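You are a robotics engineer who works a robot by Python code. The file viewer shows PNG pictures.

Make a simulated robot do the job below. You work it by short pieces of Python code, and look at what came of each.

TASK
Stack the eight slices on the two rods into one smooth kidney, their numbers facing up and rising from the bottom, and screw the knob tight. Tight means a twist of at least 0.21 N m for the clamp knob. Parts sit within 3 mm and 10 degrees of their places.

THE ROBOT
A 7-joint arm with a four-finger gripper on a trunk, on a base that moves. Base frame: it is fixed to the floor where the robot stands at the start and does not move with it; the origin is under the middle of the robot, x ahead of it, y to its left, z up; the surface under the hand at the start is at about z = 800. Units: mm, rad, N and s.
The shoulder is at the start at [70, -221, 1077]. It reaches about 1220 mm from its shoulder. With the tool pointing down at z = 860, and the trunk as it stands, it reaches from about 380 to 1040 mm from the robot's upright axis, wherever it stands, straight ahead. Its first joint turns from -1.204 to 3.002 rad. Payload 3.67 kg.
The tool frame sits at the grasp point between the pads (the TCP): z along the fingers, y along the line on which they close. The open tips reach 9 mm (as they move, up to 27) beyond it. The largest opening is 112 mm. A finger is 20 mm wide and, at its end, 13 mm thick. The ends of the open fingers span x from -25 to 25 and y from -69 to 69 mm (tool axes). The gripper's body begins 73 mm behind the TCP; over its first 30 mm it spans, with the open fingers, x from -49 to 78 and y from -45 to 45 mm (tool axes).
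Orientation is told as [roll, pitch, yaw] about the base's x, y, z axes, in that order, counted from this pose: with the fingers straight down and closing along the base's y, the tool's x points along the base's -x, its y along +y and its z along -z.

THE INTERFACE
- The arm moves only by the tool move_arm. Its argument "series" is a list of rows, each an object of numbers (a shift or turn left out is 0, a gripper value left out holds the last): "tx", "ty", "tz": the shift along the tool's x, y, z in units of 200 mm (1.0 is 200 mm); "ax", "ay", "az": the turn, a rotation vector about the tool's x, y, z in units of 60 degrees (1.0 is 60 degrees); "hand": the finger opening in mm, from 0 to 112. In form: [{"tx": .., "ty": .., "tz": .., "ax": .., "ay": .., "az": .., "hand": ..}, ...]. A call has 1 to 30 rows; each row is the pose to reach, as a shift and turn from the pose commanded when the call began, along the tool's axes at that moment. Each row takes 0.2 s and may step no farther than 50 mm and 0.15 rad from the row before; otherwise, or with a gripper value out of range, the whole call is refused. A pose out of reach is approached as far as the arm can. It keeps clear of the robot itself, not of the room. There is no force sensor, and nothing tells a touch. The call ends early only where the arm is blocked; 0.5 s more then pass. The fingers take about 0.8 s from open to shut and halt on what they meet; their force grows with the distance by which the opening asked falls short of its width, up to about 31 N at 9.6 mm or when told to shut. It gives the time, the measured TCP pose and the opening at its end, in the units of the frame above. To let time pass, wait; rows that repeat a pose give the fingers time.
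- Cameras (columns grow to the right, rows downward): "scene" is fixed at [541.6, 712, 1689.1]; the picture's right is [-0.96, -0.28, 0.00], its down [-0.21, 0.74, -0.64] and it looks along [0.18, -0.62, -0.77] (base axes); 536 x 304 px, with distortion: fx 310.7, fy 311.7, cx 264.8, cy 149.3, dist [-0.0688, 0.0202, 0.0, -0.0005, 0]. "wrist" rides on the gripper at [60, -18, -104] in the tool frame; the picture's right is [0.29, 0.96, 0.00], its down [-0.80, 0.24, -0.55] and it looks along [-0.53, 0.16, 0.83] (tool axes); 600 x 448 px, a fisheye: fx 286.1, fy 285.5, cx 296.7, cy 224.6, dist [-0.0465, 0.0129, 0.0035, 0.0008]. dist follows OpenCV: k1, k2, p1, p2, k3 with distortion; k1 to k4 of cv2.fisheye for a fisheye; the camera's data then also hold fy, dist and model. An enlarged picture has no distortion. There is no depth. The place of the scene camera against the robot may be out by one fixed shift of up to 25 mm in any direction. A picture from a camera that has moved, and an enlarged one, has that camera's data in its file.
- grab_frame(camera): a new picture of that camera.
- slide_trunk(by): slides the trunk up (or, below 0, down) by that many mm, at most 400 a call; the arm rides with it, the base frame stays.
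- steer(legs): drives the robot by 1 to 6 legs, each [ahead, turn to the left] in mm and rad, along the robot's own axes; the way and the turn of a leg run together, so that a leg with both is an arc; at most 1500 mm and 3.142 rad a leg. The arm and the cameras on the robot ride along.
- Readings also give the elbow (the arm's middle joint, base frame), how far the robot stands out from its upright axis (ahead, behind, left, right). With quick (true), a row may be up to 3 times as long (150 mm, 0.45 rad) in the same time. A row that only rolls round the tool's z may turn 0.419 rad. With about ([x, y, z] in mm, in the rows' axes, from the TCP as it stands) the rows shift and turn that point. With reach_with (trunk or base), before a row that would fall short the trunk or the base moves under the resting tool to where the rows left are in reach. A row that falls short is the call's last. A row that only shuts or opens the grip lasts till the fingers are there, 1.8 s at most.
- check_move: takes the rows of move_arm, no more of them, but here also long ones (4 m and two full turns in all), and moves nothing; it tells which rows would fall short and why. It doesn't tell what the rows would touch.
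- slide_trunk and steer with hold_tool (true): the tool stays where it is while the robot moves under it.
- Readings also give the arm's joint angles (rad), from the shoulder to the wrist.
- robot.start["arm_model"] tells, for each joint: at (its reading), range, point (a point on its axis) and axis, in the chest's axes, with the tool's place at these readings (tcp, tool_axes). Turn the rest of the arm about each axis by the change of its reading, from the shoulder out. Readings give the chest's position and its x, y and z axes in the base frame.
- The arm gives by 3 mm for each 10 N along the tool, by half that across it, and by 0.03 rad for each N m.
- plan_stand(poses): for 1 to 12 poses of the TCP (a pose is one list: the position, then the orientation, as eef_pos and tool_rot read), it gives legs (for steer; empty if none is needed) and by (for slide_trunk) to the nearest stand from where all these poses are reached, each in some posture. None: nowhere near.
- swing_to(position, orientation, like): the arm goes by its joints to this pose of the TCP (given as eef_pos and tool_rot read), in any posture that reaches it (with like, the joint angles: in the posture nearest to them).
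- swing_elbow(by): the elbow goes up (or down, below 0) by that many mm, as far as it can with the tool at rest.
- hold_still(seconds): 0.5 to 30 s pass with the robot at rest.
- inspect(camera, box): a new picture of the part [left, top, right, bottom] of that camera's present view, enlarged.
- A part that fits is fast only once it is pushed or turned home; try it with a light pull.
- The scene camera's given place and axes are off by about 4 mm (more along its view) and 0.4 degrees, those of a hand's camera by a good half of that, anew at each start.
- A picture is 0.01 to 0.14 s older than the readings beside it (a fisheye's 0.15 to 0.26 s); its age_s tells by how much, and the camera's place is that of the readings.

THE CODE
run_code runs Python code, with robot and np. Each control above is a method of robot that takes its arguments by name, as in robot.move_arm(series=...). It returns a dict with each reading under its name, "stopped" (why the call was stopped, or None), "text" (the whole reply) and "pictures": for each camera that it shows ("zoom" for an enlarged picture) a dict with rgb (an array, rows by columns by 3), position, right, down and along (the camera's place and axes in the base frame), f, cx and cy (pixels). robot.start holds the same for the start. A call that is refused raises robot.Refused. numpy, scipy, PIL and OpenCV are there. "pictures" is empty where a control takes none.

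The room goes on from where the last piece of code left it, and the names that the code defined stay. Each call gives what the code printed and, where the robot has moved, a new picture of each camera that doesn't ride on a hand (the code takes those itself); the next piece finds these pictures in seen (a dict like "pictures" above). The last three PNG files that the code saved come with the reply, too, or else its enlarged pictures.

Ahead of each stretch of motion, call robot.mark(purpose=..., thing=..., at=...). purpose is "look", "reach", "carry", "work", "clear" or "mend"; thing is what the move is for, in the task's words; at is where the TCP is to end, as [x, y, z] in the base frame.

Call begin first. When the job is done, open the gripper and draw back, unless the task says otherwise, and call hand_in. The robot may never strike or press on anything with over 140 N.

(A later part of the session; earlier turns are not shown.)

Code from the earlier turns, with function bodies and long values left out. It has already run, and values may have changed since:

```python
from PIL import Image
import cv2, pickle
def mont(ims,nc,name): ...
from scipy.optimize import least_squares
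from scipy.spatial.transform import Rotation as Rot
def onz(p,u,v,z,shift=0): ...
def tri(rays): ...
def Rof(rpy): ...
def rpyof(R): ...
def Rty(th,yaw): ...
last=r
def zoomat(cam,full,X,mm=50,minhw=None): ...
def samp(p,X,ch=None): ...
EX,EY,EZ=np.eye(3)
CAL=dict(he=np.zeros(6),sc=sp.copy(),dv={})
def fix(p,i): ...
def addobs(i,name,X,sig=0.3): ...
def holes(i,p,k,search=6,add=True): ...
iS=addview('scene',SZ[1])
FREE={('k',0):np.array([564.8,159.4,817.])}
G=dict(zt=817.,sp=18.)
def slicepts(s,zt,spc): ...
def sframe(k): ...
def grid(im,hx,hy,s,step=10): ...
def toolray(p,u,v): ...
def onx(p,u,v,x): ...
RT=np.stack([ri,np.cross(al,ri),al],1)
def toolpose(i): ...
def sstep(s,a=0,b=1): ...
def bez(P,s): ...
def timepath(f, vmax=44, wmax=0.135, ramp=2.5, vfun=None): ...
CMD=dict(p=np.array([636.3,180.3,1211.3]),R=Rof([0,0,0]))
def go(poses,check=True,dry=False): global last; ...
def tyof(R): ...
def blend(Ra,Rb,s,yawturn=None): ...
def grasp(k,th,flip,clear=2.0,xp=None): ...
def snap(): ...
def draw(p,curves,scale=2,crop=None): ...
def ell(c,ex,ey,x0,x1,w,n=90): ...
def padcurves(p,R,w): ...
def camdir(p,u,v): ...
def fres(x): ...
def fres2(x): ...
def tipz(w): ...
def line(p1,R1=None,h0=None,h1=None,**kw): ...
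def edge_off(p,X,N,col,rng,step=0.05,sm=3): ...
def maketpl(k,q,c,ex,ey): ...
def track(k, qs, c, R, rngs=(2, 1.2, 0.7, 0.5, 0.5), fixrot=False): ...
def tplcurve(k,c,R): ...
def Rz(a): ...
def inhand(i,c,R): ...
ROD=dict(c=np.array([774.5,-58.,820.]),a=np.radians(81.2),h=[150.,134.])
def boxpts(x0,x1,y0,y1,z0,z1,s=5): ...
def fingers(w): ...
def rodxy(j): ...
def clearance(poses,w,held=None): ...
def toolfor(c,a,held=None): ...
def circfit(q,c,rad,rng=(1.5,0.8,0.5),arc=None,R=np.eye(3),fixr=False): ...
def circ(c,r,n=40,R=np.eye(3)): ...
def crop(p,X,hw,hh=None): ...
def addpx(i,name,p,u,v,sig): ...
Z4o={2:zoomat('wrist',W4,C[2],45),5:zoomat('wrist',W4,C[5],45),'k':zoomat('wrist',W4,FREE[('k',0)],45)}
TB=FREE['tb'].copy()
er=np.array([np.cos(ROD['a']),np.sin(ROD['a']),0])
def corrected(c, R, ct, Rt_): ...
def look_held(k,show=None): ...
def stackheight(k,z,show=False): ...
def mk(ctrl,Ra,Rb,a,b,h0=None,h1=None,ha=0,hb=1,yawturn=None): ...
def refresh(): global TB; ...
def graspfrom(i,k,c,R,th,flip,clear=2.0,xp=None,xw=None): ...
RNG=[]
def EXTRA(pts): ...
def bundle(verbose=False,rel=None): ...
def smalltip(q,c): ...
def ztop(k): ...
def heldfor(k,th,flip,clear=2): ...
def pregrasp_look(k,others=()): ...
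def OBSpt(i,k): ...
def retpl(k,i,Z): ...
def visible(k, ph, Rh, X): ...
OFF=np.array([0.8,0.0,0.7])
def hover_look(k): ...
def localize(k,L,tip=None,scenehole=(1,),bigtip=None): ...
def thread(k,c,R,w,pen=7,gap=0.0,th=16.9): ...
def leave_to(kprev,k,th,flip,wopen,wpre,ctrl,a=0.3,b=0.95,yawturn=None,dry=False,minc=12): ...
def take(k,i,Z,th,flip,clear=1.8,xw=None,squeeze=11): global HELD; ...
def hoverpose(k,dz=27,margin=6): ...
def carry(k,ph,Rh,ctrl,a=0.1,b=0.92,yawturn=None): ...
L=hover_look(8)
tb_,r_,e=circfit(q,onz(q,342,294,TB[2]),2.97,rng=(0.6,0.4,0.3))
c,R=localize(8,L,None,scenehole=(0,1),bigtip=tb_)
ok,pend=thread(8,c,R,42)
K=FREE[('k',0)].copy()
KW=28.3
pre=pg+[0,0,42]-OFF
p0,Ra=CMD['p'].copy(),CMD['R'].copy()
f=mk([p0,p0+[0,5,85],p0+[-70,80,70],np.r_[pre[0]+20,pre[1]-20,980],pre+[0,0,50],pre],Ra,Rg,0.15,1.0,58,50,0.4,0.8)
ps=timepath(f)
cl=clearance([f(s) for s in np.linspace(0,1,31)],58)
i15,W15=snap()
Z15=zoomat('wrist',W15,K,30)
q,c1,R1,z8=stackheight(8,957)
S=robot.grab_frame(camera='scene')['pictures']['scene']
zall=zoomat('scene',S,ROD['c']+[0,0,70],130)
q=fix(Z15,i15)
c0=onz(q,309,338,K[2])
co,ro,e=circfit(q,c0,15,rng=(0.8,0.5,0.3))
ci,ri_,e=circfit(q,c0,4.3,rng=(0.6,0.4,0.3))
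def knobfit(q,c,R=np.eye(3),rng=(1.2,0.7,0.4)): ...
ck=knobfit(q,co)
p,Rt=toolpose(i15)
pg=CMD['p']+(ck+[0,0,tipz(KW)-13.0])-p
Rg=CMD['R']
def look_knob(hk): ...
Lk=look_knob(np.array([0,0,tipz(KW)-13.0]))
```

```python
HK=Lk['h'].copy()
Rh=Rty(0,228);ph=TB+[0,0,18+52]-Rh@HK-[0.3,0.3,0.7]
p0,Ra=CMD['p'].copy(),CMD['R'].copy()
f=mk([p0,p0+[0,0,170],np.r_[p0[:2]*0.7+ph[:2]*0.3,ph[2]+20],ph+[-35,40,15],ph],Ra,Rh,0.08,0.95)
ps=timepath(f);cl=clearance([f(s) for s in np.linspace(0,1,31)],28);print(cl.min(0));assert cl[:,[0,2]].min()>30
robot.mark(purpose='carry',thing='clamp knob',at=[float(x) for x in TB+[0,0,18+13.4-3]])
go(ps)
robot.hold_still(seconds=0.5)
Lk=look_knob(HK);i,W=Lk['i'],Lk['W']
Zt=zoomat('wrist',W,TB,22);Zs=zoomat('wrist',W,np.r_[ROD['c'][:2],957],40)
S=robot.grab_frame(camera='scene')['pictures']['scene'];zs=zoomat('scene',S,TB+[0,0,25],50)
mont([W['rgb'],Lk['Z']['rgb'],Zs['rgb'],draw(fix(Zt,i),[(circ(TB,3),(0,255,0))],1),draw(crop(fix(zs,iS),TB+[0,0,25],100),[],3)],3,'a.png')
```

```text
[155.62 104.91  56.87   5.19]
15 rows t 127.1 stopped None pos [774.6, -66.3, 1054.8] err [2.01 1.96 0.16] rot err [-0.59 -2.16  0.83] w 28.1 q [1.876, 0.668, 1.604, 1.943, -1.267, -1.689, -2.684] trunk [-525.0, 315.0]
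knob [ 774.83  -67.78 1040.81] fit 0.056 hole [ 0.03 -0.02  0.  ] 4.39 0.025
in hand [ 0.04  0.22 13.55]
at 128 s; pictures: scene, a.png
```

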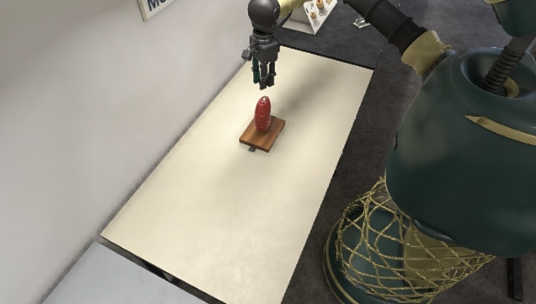

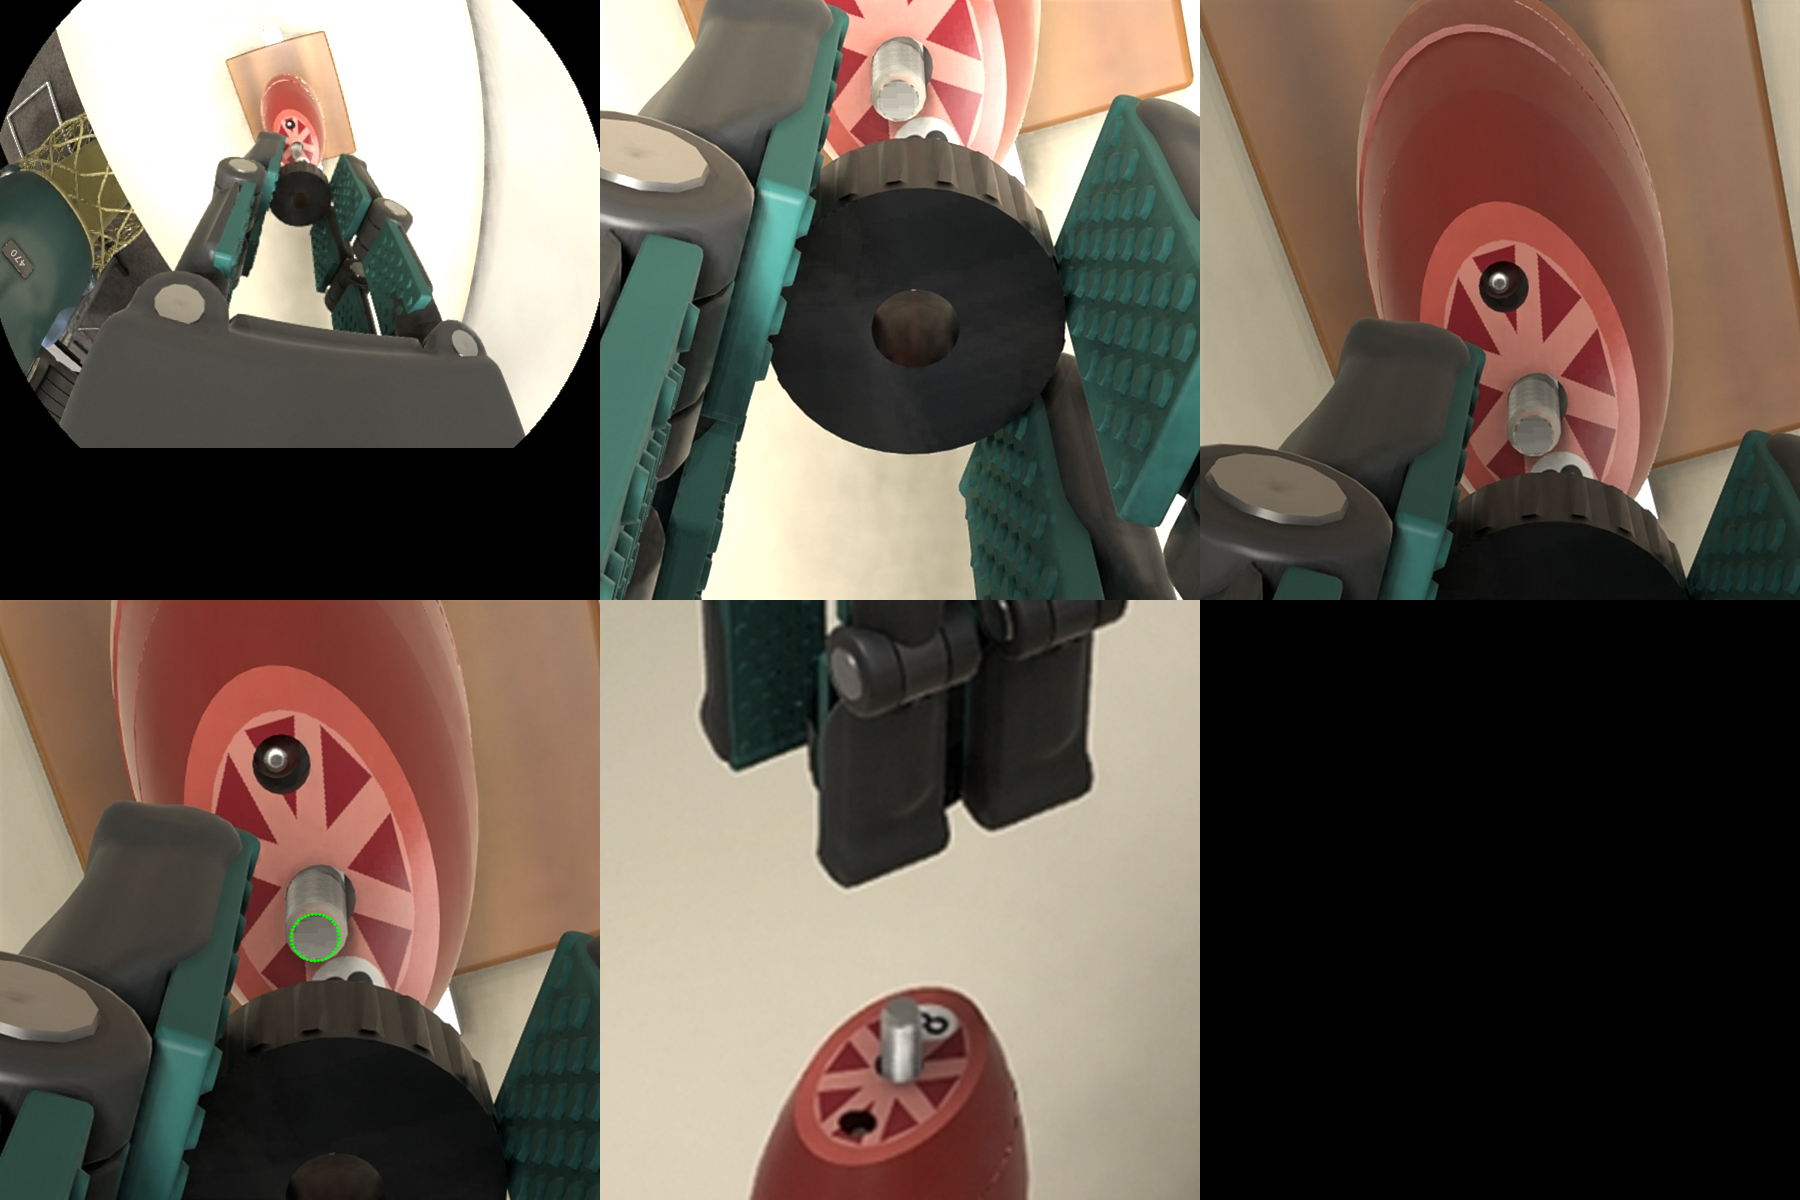

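```python
q=fix(Zt,i);tb_,r_,e=circfit(q,onz(q,317,337,TB[2]),2.97,rng=(0.4,0.3,0.3));print(tb_-TB,r_,e)
addobs(i,'tb',tb_,0.5);addpx(i,'ts',Zt,276,160.5,0.6)
c0=np.r_[ROD['c'][:2],957.3];qw=fix(Zs,i)
zsb=zoomat('scene',S,c0,50);cs,Rs=track(8,fix(zsb,iS),c0,Rz(ROD['a']));cw,Rw=track(8,qw,c0,Rz(ROD['a']),rngs=(2,1.2,0.7,0.5))
n=('st',8,5);FREE[n]=c0+5*er;addobs(iS,n,cs+5*Rs[:,0],0.2);addobs(i,n,cw+5*Rw[:,0],0.3);RNG.append((i,n,np.linalg.norm(cw+5*Rw[:,0]-qw['position']),0.6))
bundle();print(FREE[n],TB)
q=fix(Lk['Z'],i);p,Rt=toolpose(i);ck=knobfit(q,p+Rt@HK);HK=Rt.T@(ck-p);print(HK,'knob-tip',ck-TB,'tool tilt',np.degrees(rpyof(Rt)),'true-cmd',p-CMD['p'])
C8,R8=track(8,fix(Zs,i),cw,Rw);Z8TOP=FREE[n][2]
```

```text
[ 0.04 -0.14  0.  ] 3.0845503755721384 0.06991974758967062
track 8 n 559 med px 0.11 c [775.57 -61.18 955.54] rpy [-0.03 -0.18 81.05]
track 8 n 485 med px 0.25 c [775.24 -59.55 957.19] rpy [ 0.17  0.12 80.78]
cost 30.6 max 1.22 (0, 'tb') rng [ 0.15  0.19 -0.08] extra [ 0.59  1.36  0.62 -1.41  1.44 -0.77] zt 816.3 dv [-0.06  0.07 -0.1   0.13  0.49  0.43]
[775.89 -54.52 957.13] [773.16 -68.04 972.03]
knob [ 774.75  -67.7  1040.72] fit 0.058 hole [ 0.03 -0.02  0.  ] 4.39 0.025
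[ 0.04  0.22 13.54] knob-tip [ 1.59  0.34 68.69] tool tilt [   0.17   -0.01 -132.05] true-cmd [ 1.94  0.7  -0.39]
track 8 n 484 med px 0.25 c [775.1  -59.47 957.09] rpy [ 0.18  0.11 80.81]
at 128 s; pictures: 470_zoom.png
```

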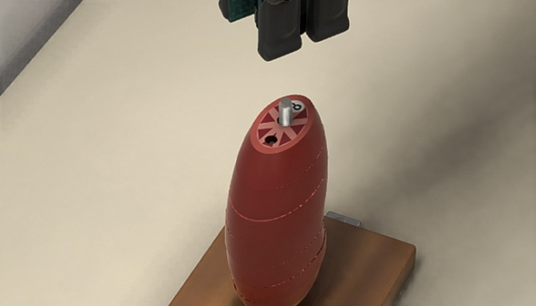

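```python
pt=CMD['p']+(TB+[0,0,18-4])-ck
p0=CMD['p'].copy();D=p0[2]-pt[2];Ra=CMD['R']
f=lambda s:(np.r_[p0[:2]+(pt-p0)[:2]*sstep(s,0,0.5),p0[2]-D*s],Ra,None)
go(timepath(f,vfun=lambda s:5+15*np.clip(((1-s)*D-10)/20,0,1),ramp=1.2))
robot.hold_still(seconds=0.5)
def knob_state(show=True):
    i,W=snap();p,Rt=toolpose(i)
    Z=zoomat('wrist',W,TB+[0,0,-8],40);q=fix(Z,i)
    c,R=track(8,q,C8,R8,rngs=(2.5,1.5,0.8,0.5),fixrot=True)
    ck=knobfit(q,p+Rt@HK)
    print('tool z rel. slice8 top',(p-c)[2].round(2),'tool xy off rod',(p-(c-C8)-TB)[:2],'knob bottom above slice 8',(ck-c)[2].round(2)-18,'knob in hand',Rt.T@(ck-p))
    S=robot.grab_frame(camera='scene')['pictures']['scene'];zs=zoomat('scene',S,TB,50)
    if show: mont([draw(q,[(tplcurve(8,c,R),(0,255,0)),(circ(ck,15,60),(0,255,255))],1.5),draw(crop(fix(zs,iS),TB,75),[(circ(np.r_[TB[:2],(ck-c+C8)[2]],15,60),(0,255,255))],6)],2,'a.png')
    return dict(i=i,W=W,Z=Z,zs=zs)
ks=knob_state()
```

```text
7 rows t 129.3 stopped None pos [771.5, -67.3, 1001.5] err [0.49 1.3  1.54] rot err [ 1.04 -6.32  0.82] w 28.1 q [1.833, 0.682, 1.562, 1.986, -1.328, -1.627, -2.67] trunk [-525.0, 315.0]
track 8 n 272 med px 0.27 c [775.36 -59.31 957.33] rpy [ 0.18  0.11 81.14]
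knob [773.1  -68.17 987.33] fit 0.058 hole [ 0.04 -0.03  0.  ] 4.39 0.025
tool z rel. slice8 top 43.85 tool xy off rod [-0.53 -0.09] knob bottom above slice 8 12.010000000000002 knob in hand [-0.06  0.25 13.84]
at 130 s; pictures: scene, a.png
```

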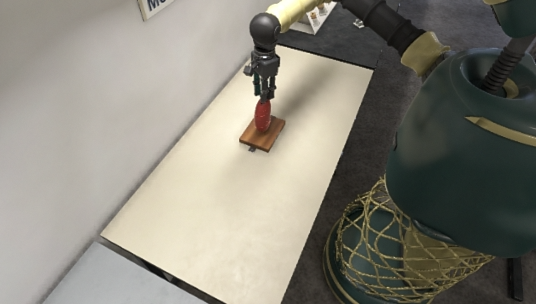

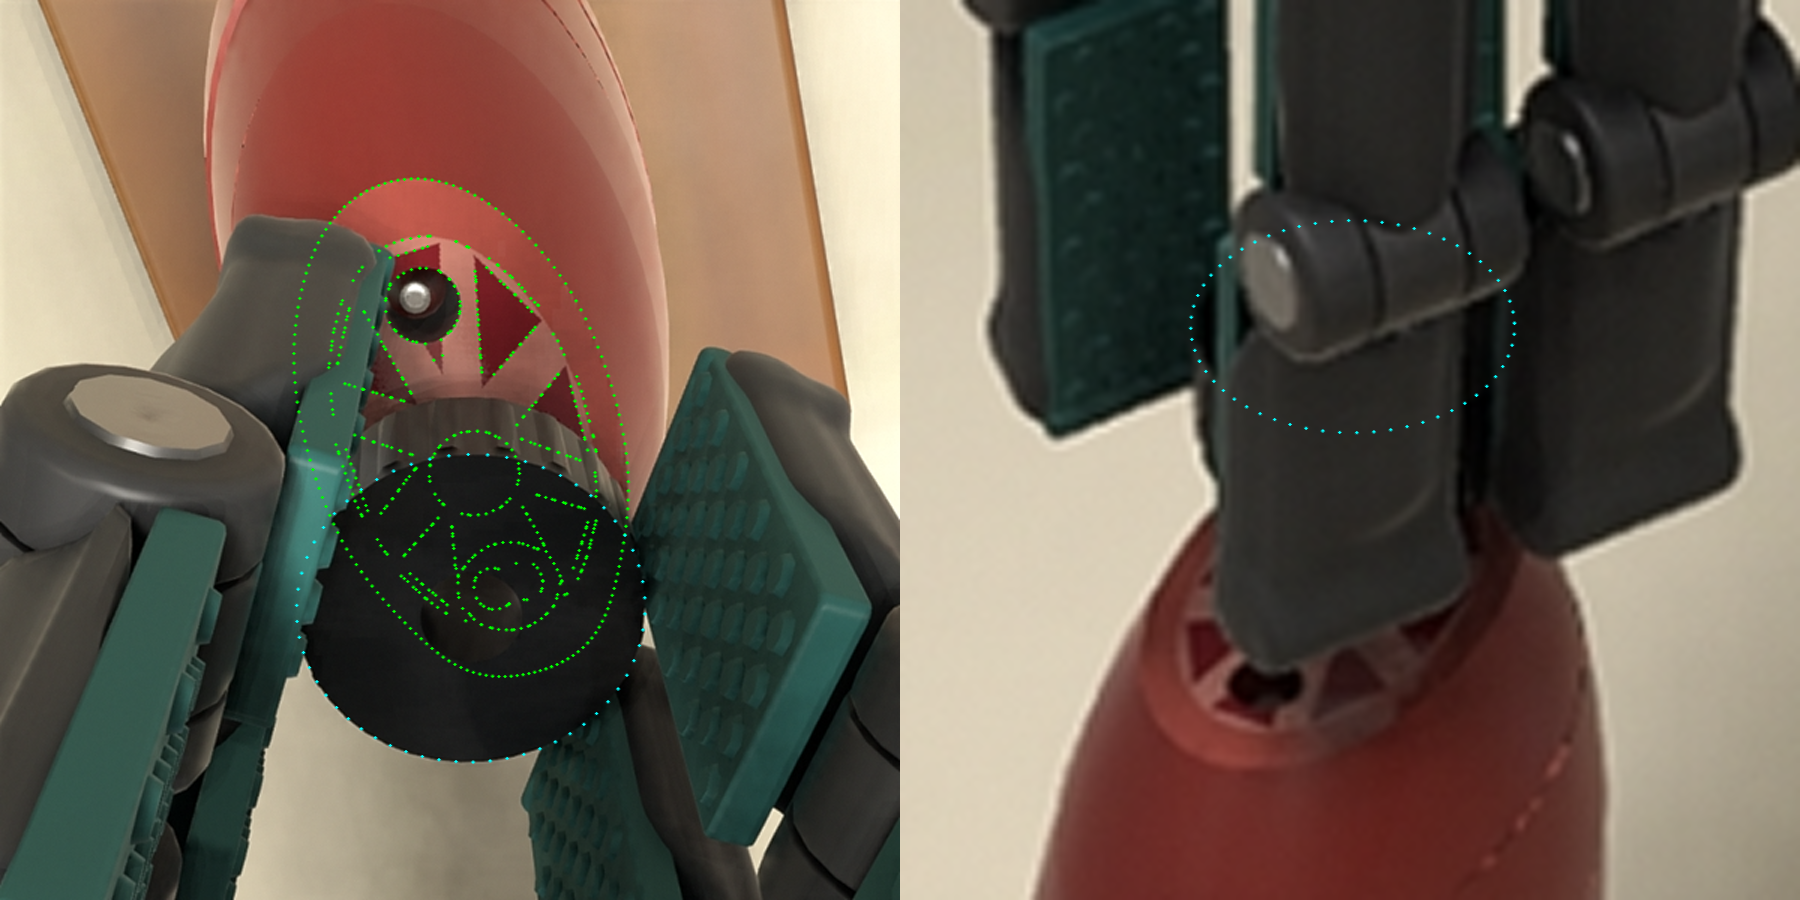

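```python
def rollrows(ang,dz=0,hand=None,wmax=0.40,ramp=1.5):
    n=int(np.ceil(abs(ang)/wmax+ramp));t=np.linspace(0,n,2001);v=np.minimum(1,np.minimum(t,n-t)/ramp);u=np.r_[0,np.cumsum((v[1:]+v[:-1])/2)];u/=u[-1]
    rows=[]
    for j in range(1,n+1):
        s=float(np.interp(j,t,u));d=dict(az=ang*s/(np.pi/3),tz=dz*s/200)
        if hand is not None: d['hand']=hand
        rows.append(d)
    return rows
def raw(rows):
    global last
    last=robot.move_arm(series=rows);e=rows[-1]
    CMD['p']=CMD['p']+CMD['R']@np.array([e.get('tx',0),e.get('ty',0),e.get('tz',0)])*200
    CMD['R']=CMD['R']@Rot.from_rotvec(np.array([e.get('ax',0),e.get('ay',0),e.get('az',0)])*np.pi/3).as_matrix()
    print(len(rows),'rows t',last['time_s'],'stopped',last['stopped'],'err',np.array(last['eef_pos'])-CMD['p'],'rot err',Rot.from_matrix(Rof(last['tool_rot'])@CMD['R'].T).as_rotvec()*1000,'w',last['width'],'q',last['joint angles'])
    if last['stopped']: print(last['text'])
for a in (315,330,340,350): print(a,robot.check_move(series=rollrows(np.radians(a),3))['text'])
robot.mark(purpose='work',thing='clamp knob',at=[float(x) for x in CMD['p']-[0,0,3]])
raw(rollrows(np.radians(320),3.0))
robot.hold_still(seconds=0.5)
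ks=knob_state()
```

```text
315 every row is in reach
330 every row is in reach
340 every row is in reach
350 every row is in reach
16 rows t 133.3 stopped None err [ 0.29 -0.7   0.54] rot err [ 2.96 -1.11 -4.3 ] w 28.1 q [2.286, 0.567, 0.993, 1.984, -1.061, -1.232, 2.763]
track 8 n 297 med px 0.24 c [774.9  -60.1  956.39] rpy [ 0.18  0.11 80.92]
knob [773.07 -68.94 981.97] fit 0.068 hole [ 0.05 -0.03  0.  ] 4.37 0.017
tool z rel. slice8 top 39.08 tool xy off rod [-0.1  -0.38] knob bottom above slice 8 7.579999999999998 knob in hand [ 0.1   0.19 13.5 ]
at 134 s; pictures: scene, a.png
```

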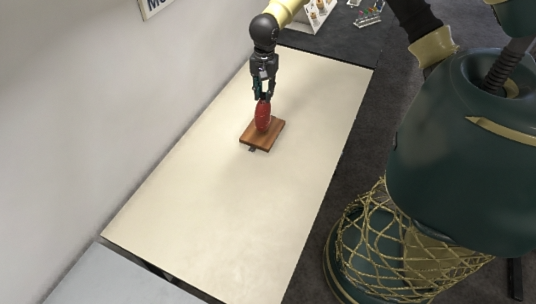

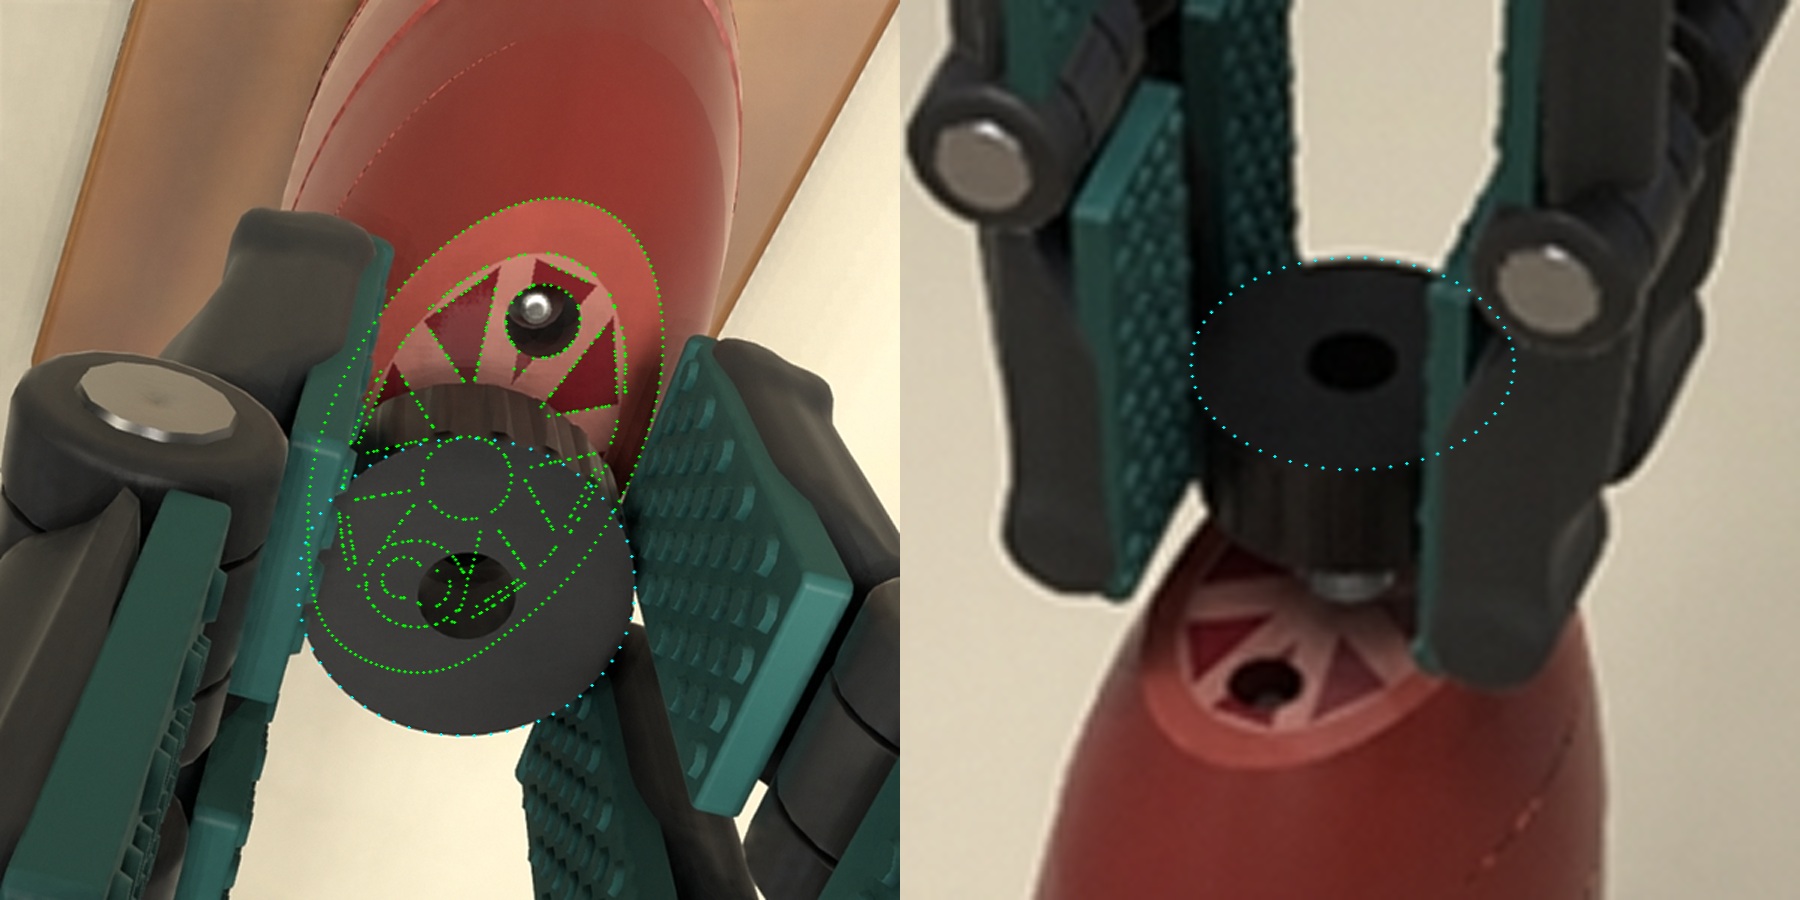

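```python
def knobz():
    S=robot.grab_frame(camera='scene')['pictures']['scene'];zs=zoomat('scene',S,TB,50);q=fix(zs,iS)
    best=None
    for z in np.arange(973,988,1.0):
        ph=np.linspace(0,2*np.pi,36,endpoint=False);D=np.c_[np.cos(ph),np.sin(ph),0*ph];c=np.r_[TB[:2],z]
        s=(samp(q,c+D*5.4,1).mean()-samp(q,c+D*3.3,1).mean())
        if best is None or s>best[0]: best=(s,c)
    c,r,e=circfit(q,best[1],4.3,rng=(1.0,0.7,0.5));d=c-q['position'];X,e2=tri([(TB,EZ),(q['position'],d/np.linalg.norm(d))])
    print('knob top',X[2].round(2),'gap',(X[2]-18-Z8TOP).round(2),'r',round(r,2),'fit',round(e,3),'side',round(2*e2[0],2))
    return X[2],draw(crop(q,TB,75),[(circ(np.r_[TB[:2],X[2]],15,60),(0,255,255))],5)
za,ia=knobz()
raw([dict(hand=40)])
zb,ib=knobz()
mont([ia,ib],2,'a.png')
```

```text
knob top 982.8 gap 7.67 r 4.25 fit 0.058 side 0.01
1 rows t 134.4 stopped None err [0.29 0.6  1.14] rot err [ 4.96 -1.18 -1.3 ] w 40.3 q [2.288, 0.569, 0.993, 1.986, -1.061, -1.232, 2.759]
knob top 979.86 gap 4.73 r 4.25 fit 0.051 side 0.03
at 134 s; pictures: scene, a.png
```

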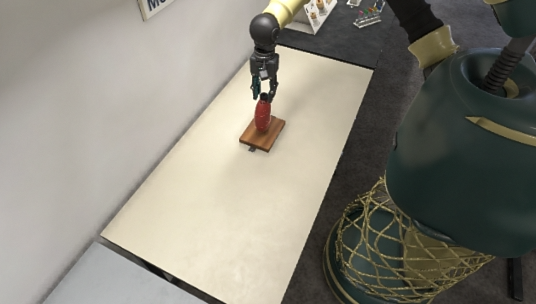

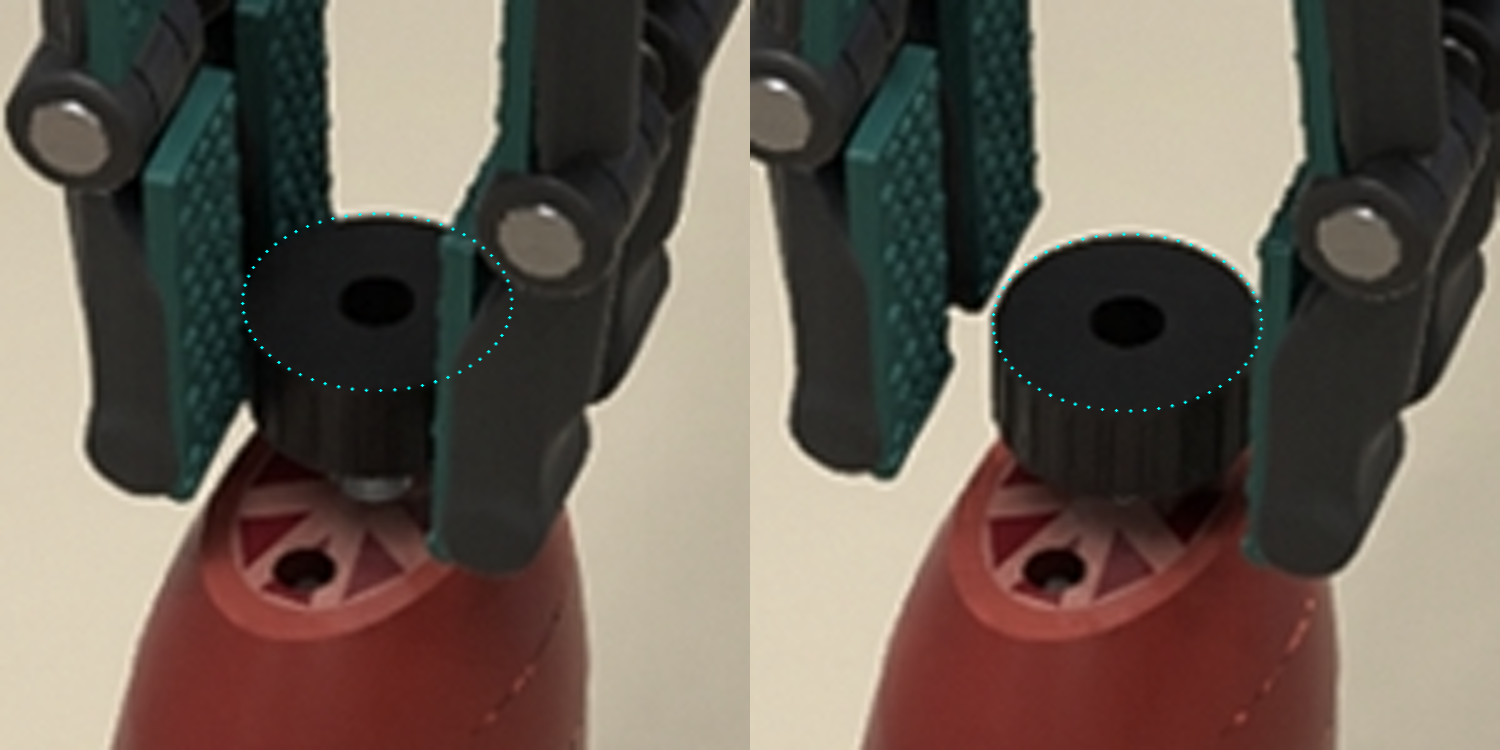

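```python
ANG=np.radians(330)
robot.mark(purpose='work',thing='clamp knob',at=[float(x) for x in CMD['p']-[0,0,5.5]])
raw(rollrows(-ANG,3.0,40)+[dict(az=-ANG/(np.pi/3),tz=3.0/200,hand=40),dict(az=-ANG/(np.pi/3),tz=3.0/200,hand=23.5)])
rows=rollrows(ANG,1.2)
for j,r_ in enumerate(rows): r_['tz']+=1.3*min(1,(j+1)/2)/200
raw(rows)
zc,ic=knobz()
ks=knob_state(False)
mont([ic,ks['Z']['rgb']],2,'a.png')
```

```text
18 rows t 138.5 stopped None err [ 0.89  0.   -0.86] rot err [2.44 2.02 2.3 ] w 28.9 q [1.81, 0.684, 1.567, 1.988, -1.339, -1.627, -2.847]
16 rows t 142.1 stopped None err [1.49 1.1  1.24] rot err [ 3.93 -2.13  2.7 ] w 28.1 q [2.265, 0.574, 1.011, 1.988, -1.082, -1.239, 2.768]
knob top 987.15 gap 12.02 r 4.75 fit 0.185 side 0.08
track 8 n 286 med px 0.34 c [775.03 -59.84 957.03] rpy [ 0.18  0.11 76.14]
knob [772.44 -68.04 978.9 ] fit 0.037 hole [-0.03 -0.03  0.  ] 4.38 0.02
tool z rel. slice8 top 34.72 tool xy off rod [-0.9   0.33] knob bottom above slice 8 3.870000000000001 knob in hand [ 0.03  0.21 12.86]
at 142 s; pictures: scene, a.png
```

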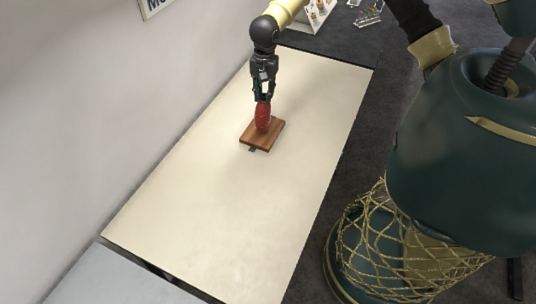

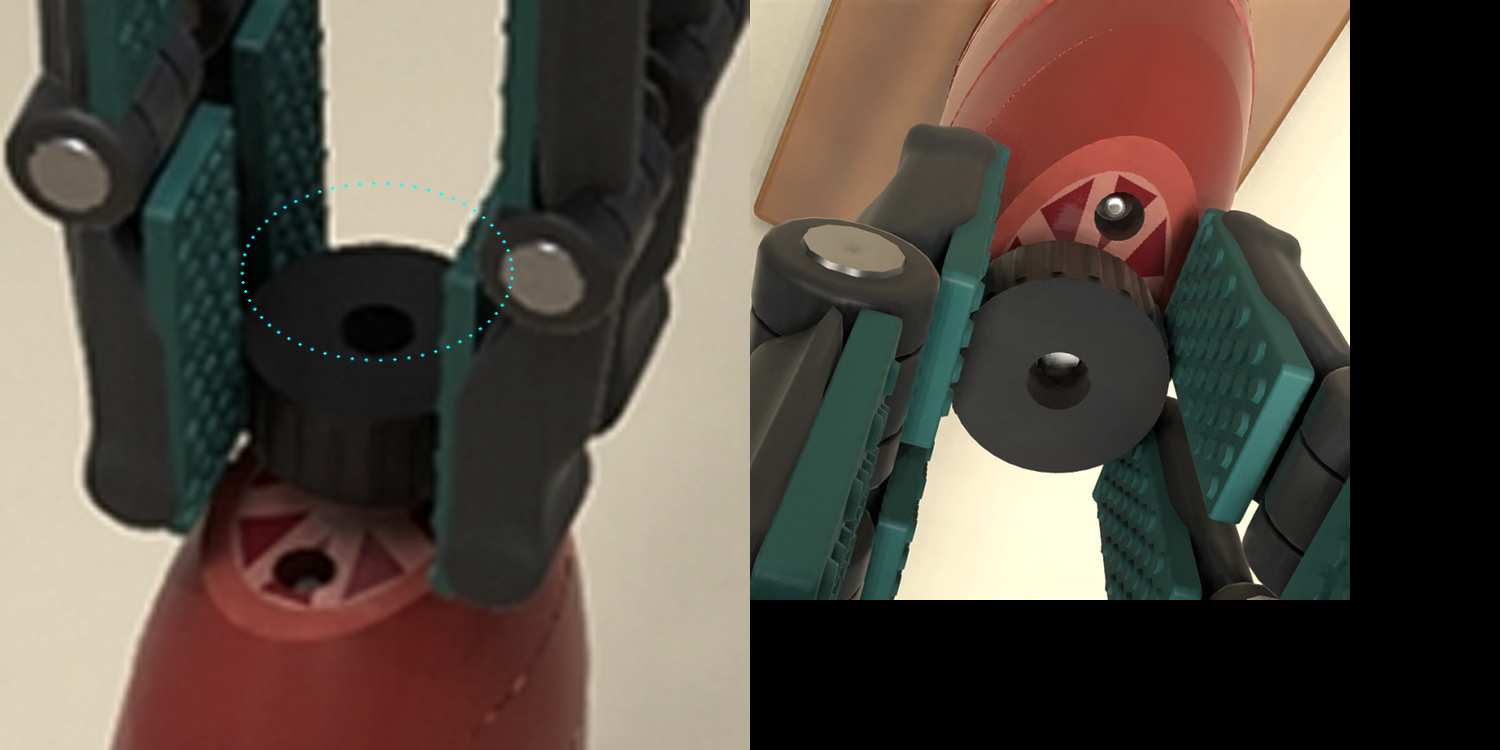

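```python
def knobz(z0):
    S=robot.grab_frame(camera='scene')['pictures']['scene'];zs=zoomat('scene',S,TB,50);q=fix(zs,iS)
    best=None
    for z in np.arange(z0-2,z0+2,0.25):
        ph=np.linspace(0,2*np.pi,36,endpoint=False);D=np.c_[np.cos(ph),np.sin(ph),0*ph];c=np.r_[TB[:2],z]
        s=(np.median(samp(q,c+D*5.2,1))-np.percentile(samp(q,c+D*3.5,1),70))
        if best is None or s>best[0]: best=(s,c)
    c,r,e=circfit(q,best[1],4.25,rng=(1.0,0.7,0.5));d=c-q['position'];X,e2=tri([(TB,EZ),(q['position'],d/np.linalg.norm(d))])
    print('knob top',X[2].round(2),'gap',(X[2]-18-Z8TOP).round(2),'r',round(r,2),'fit',round(e,3),'side',round(2*e2[0],2))
    return X[2],draw(crop(q,TB,75),[(circ(np.r_[TB[:2],X[2]],15,60),(0,255,255))],5)
zc,ic=knobz(978.8);print(zb-zc,(zb-zc)*360/330, CMD['p'])
Image.fromarray(ic).save('a.png')
```

```text
knob top 978.65 gap 3.52 r 4.25 fit 0.056 side 0.05
1.2115773982152405 1.3217207980529897 [771.01 -68.6  991.46]
at 142 s; pictures: a.png
```

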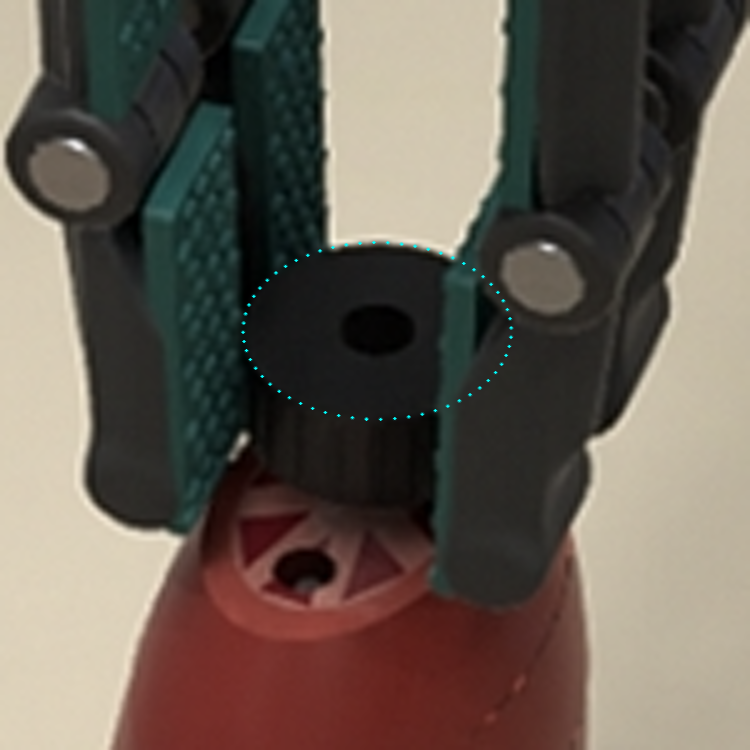

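```python
def rewind(ang,dz=0,grip=23.5):
    e=dict(az=-ang/(np.pi/3),tz=dz/200)
    raw([dict(hand=40)]+rollrows(-ang,dz,40)+[dict(e,hand=40),dict(e,hand=grip)])
def stroke(ang,**kw): raw(rollrows(ang,1.25*ang/(2*np.pi),**kw))
robot.mark(purpose='work',thing='clamp knob',at=[float(x) for x in CMD['p']-[0,0,1.3]])
rewind(ANG,-1.0);stroke(ANG)
zd,id_=knobz(zc-1.15);print('advance',zc-zd)
assert 0.9<zc-zd<1.45
rewind(ANG);stroke(ANG)
ze,ie=knobz(zd-1.15);print('advance',zd-ze)
mont([id_,ie],2,'a.png')
```

```text
19 rows t 146.6 stopped None err [ 0.49  0.7  -1.66] rot err [0.41 4.45 4.3 ] w 28.5 q [1.812, 0.682, 1.567, 1.984, -1.337, -1.63, -2.848]
16 rows t 150.3 stopped None err [0.89 1.   0.29] rot err [ 2.92 -2.11 -7.3 ] w 27.8 q [2.258, 0.579, 1.021, 1.99, -1.091, -1.244, 2.784]
knob top 977.47 gap 2.35 r 4.23 fit 0.046 side 0.04
advance 1.1705011550149038
19 rows t 154.8 stopped None err [ 0.69  0.3  -1.21] rot err [3.81 2.34 2.31] w 28.1 q [1.799, 0.684, 1.574, 1.988, -1.346, -1.632, -2.845]
16 rows t 158.4 stopped None err [ 1.29  1.5  -0.57] rot err [ 4.89 -3.17  0.7 ] w 27.8 q [2.248, 0.581, 1.026, 1.99, -1.098, -1.25, 2.782]
knob top 976.35 gap 1.22 r 4.24 fit 0.071 side 0.07
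advance 1.124054344339811
at 158 s; pictures: scene, a.png
```

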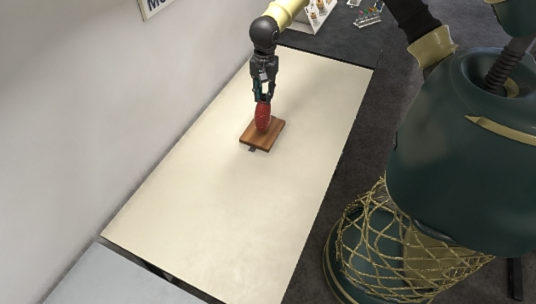

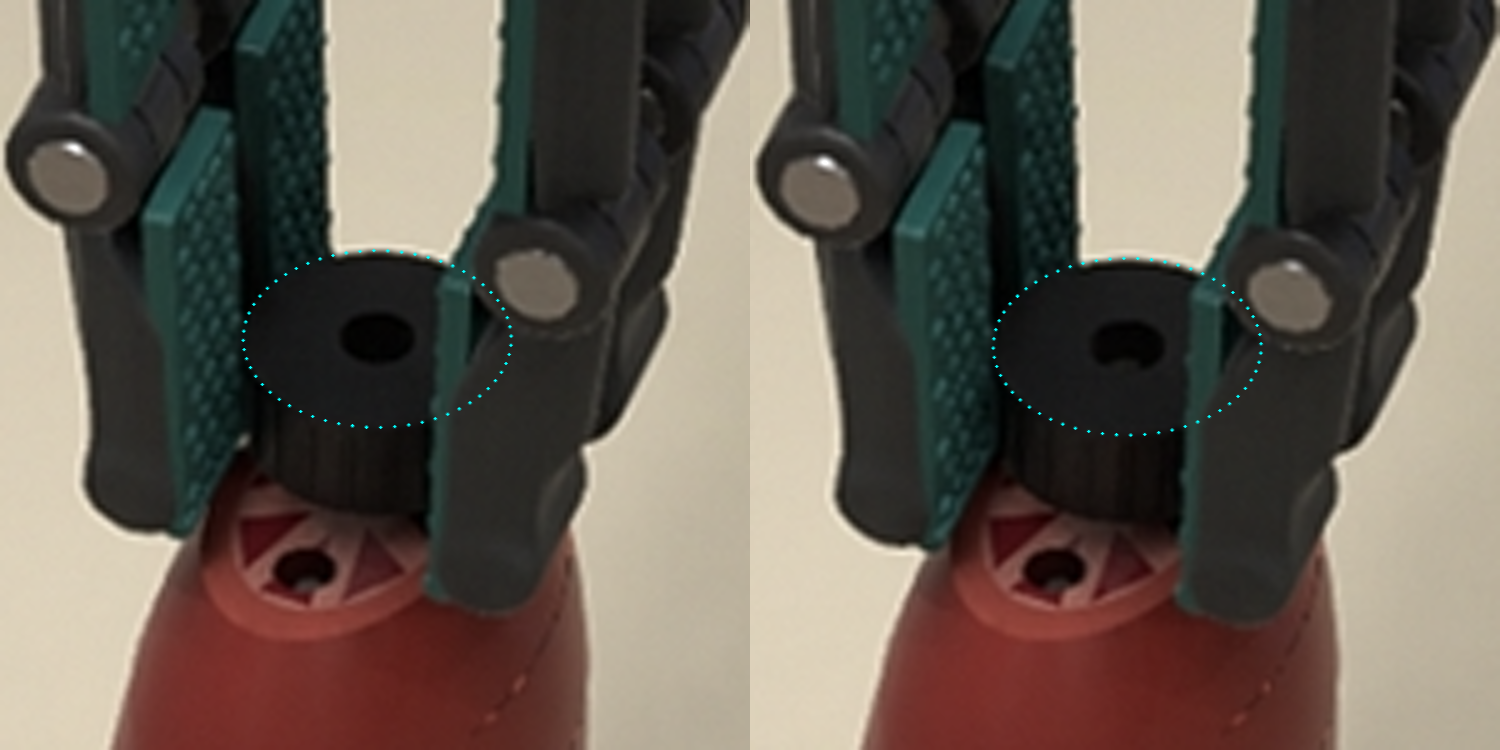

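```python
def yawshot():
    r=robot.hold_still(seconds=0.5)
    W=robot.grab_frame(camera='wrist')['pictures']['wrist']
    Zs=[robot.inspect(camera='wrist',box=b)['pictures']['zoom'] for b in ([10,130,150,330],[440,130,590,300],[220,10,420,150])]
    c,R=track(8,dict(zoomat('wrist',W,TB+[0,0,-8],40)),C8+CAL['he'][:3]*0,R8,rngs=(3,2.5,1.5,0.8,0.5),fixrot=True) if False else (None,None)
    return dict(W=W,Z=Zs,q=np.array(r['joint angles']),R=CMD['R'].copy(),rot=r['tool_rot'],w=r['width'])
YB=yawshot();print(YB['q'])
mont([YB['W']['rgb']]+[z['rgb'] for z in YB['Z']],2,'b.png')
robot.mark(purpose='work',thing='clamp knob',at=[float(x) for x in CMD['p']-[0,0,1.15]])
rewind(ANG);stroke(ANG)
Y1=yawshot();print(Y1['q'])
zf,if_=knobz(ze-1.1);print('advance',ze-zf)
mont([if_,Y1['W']['rgb']],2,'a.png')
```

```text
[ 2.25  0.58  1.03  1.99 -1.1  -1.25  2.78]
19 rows t 163.4 stopped None err [-0.11 -0.3  -0.67] rot err [2.96 2.87 2.3 ] w 28.6 q [1.805, 0.686, 1.573, 1.988, -1.342, -1.632, -2.845]
16 rows t 167.0 stopped None err [ 0.49  1.9  -0.02] rot err [10.92 -2.38 -0.31] w 27.2 q [2.246, 0.586, 1.031, 1.99, -1.098, -1.248, 2.78]
[ 2.25  0.58  1.03  1.99 -1.09 -1.25  2.78]
knob top 975.11 gap -0.02 r 4.3 fit 0.09 side 0.04
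advance 1.2413565474265624
at 167 s; pictures: scene, b.png, a.png
```

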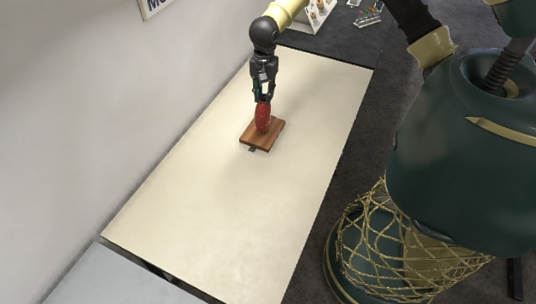

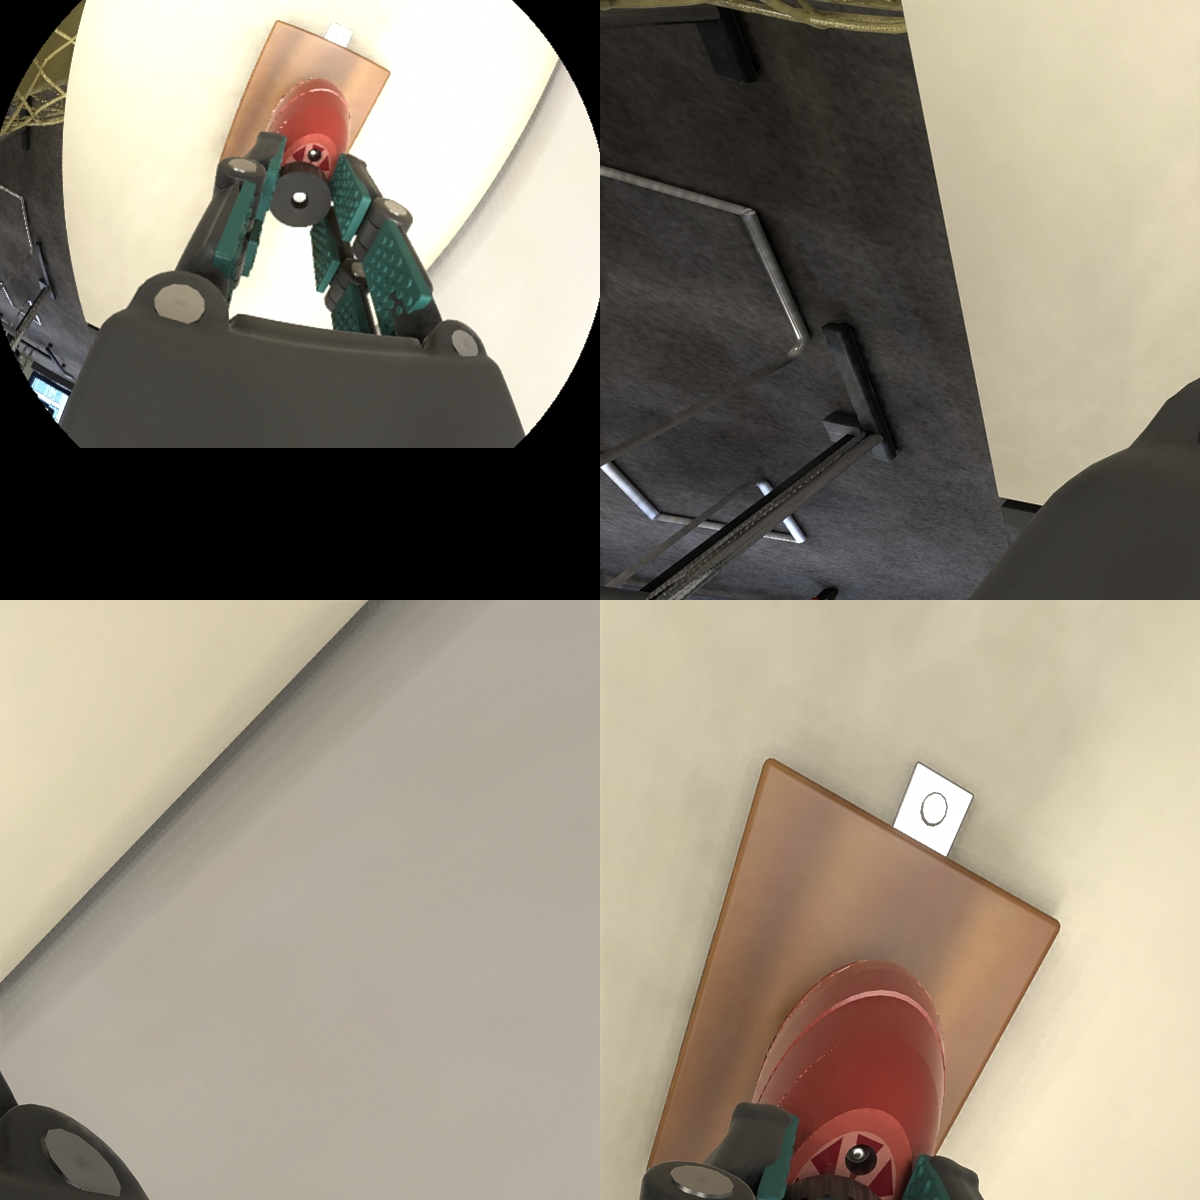

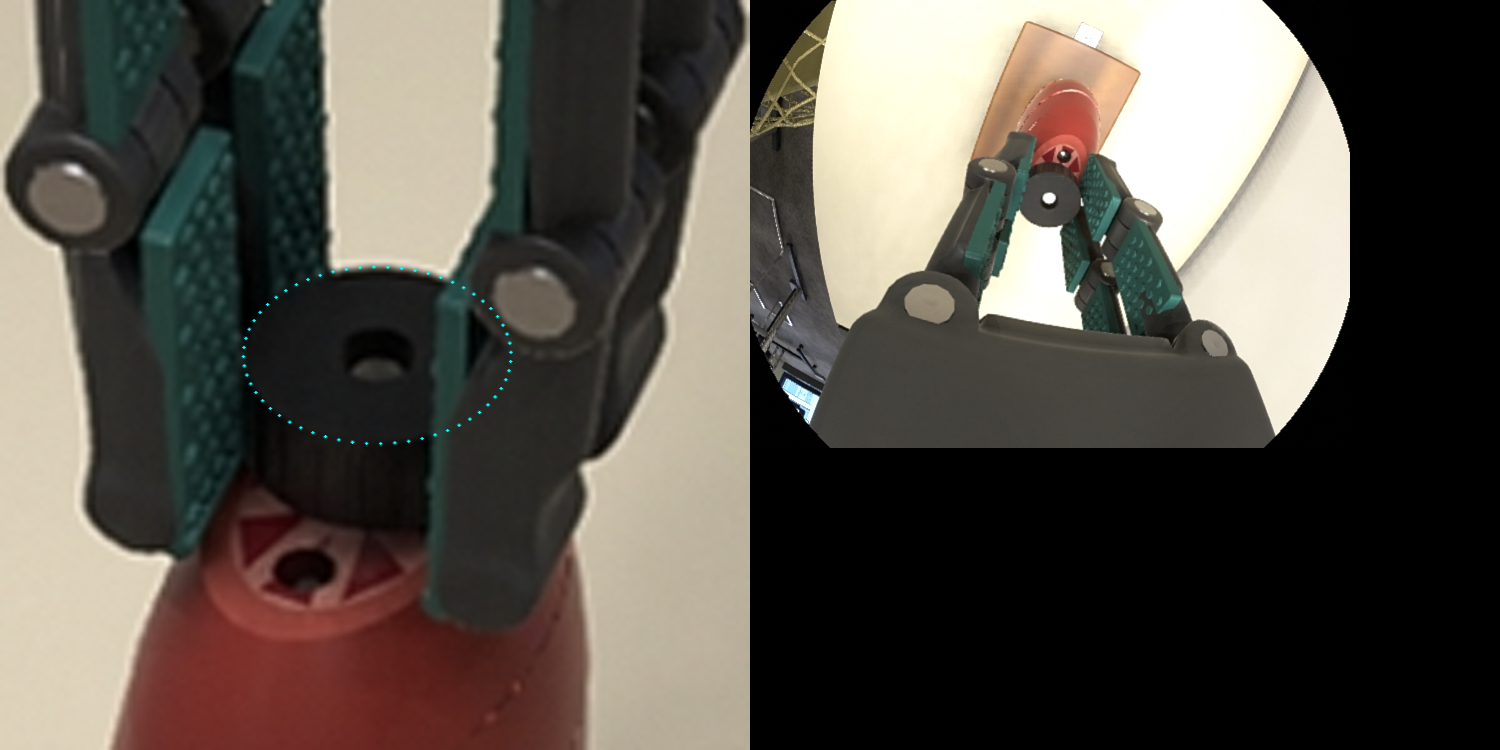

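```python
def rotdiff(A,B):
    # rotation of the hand (world axes, mrad) from shot A to shot B, from the still background
    ra=[];rb=[]
    for n,(za,zb) in enumerate(zip(A['Z'],B['Z'])):
        if n==1: continue
        ga,gb=[cv2.createCLAHE(2,(4,4)).apply(cv2.cvtColor(z['rgb'],cv2.COLOR_RGB2GRAY)) for z in(za,zb)]
        m=np.zeros(ga.shape,np.uint8)
        if n==0: m[60:560,10:420]=1
        else: m[140:360,140:480]=1
        P=cv2.goodFeaturesToTrack(ga,60 if n==0 else 12,0.05,10,mask=m)
        Q,st,_=cv2.calcOpticalFlowPyrLK(ga,gb,P,None,winSize=(25,25),maxLevel=3)
        for p_,q_,s_ in zip(P[:,0],Q[:,0],st[:,0]):
            if s_: ra.append(np.r_[camdir(za,*p_),1/1500 if n==0 else 1/280]);rb.append(camdir(zb,*q_))
    ra=np.array(ra);rb=np.array(rb);Rc=A['R']@RT
    def res(x):
        d=ra[:,:3]@Rc.T-ra[:,3:]*x[3:];d/=np.linalg.norm(d,axis=1)[:,None]
        return np.r_[((d@Rot.from_rotvec(x[:3]/1000).as_matrix()@Rc-rb)*1000).ravel(),x[3:]/3]
    s=least_squares(res,np.zeros(6),loss='cauchy',f_scale=0.5)
    cmd=Rot.from_matrix(B['R']@A['R'].T).as_rotvec()*1000
    print('n',len(ra),'rot',s.x[:3],'cam shift',s.x[3:],'med',np.median(abs(s.fun)).round(2),'commanded',cmd,'-> lag about the rod',(s.x[2]-cmd[2]).round(1),'mrad')
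    return s.x[2]-cmd[2]
rotdiff(YB,Y1)
def knurl():
    i,W=snap();p,Rt=toolpose(i);Z=zoomat('wrist',W,p+Rt@HK,22);q=fix(Z,i);c=knobfit(q,p+Rt@HK)
    ph=np.radians(np.arange(-65,30,0.25));zz=np.arange(-1,12,0.1)
    X=c+(np.cos(ph)[None,:,None]*Rt[:,0]+np.sin(ph)[None,:,None]*Rt[:,1])*15.2-zz[:,None,None]*EZ
    I=samp(q,X).mean(2);I=np.clip((I-I.min())/(np.percentile(I,98)-I.min())*255,0,255).astype(np.uint8)
    print('knob in hand',Rt.T@(c-p))
    return np.dstack([I]*3),Z
k1,Zk=knurl()
mont([cv2.resize(k1,None,fx=2,fy=2),Zk['rgb']],2,'a.png')
```

```text
n 70 rot [ 2.15  2.01 -3.48] cam shift [ 0.43  0.24 -0.27] med 0.08 commanded [0. 0. 0.] -> lag about the rod -3.5 mrad
knob [772.43 -67.69 975.08] fit 0.045 hole [-0.02 -0.07  0.  ] 4.34 0.064
knob in hand [-0.39  0.01 13.29]
at 167 s; pictures: a.png
```

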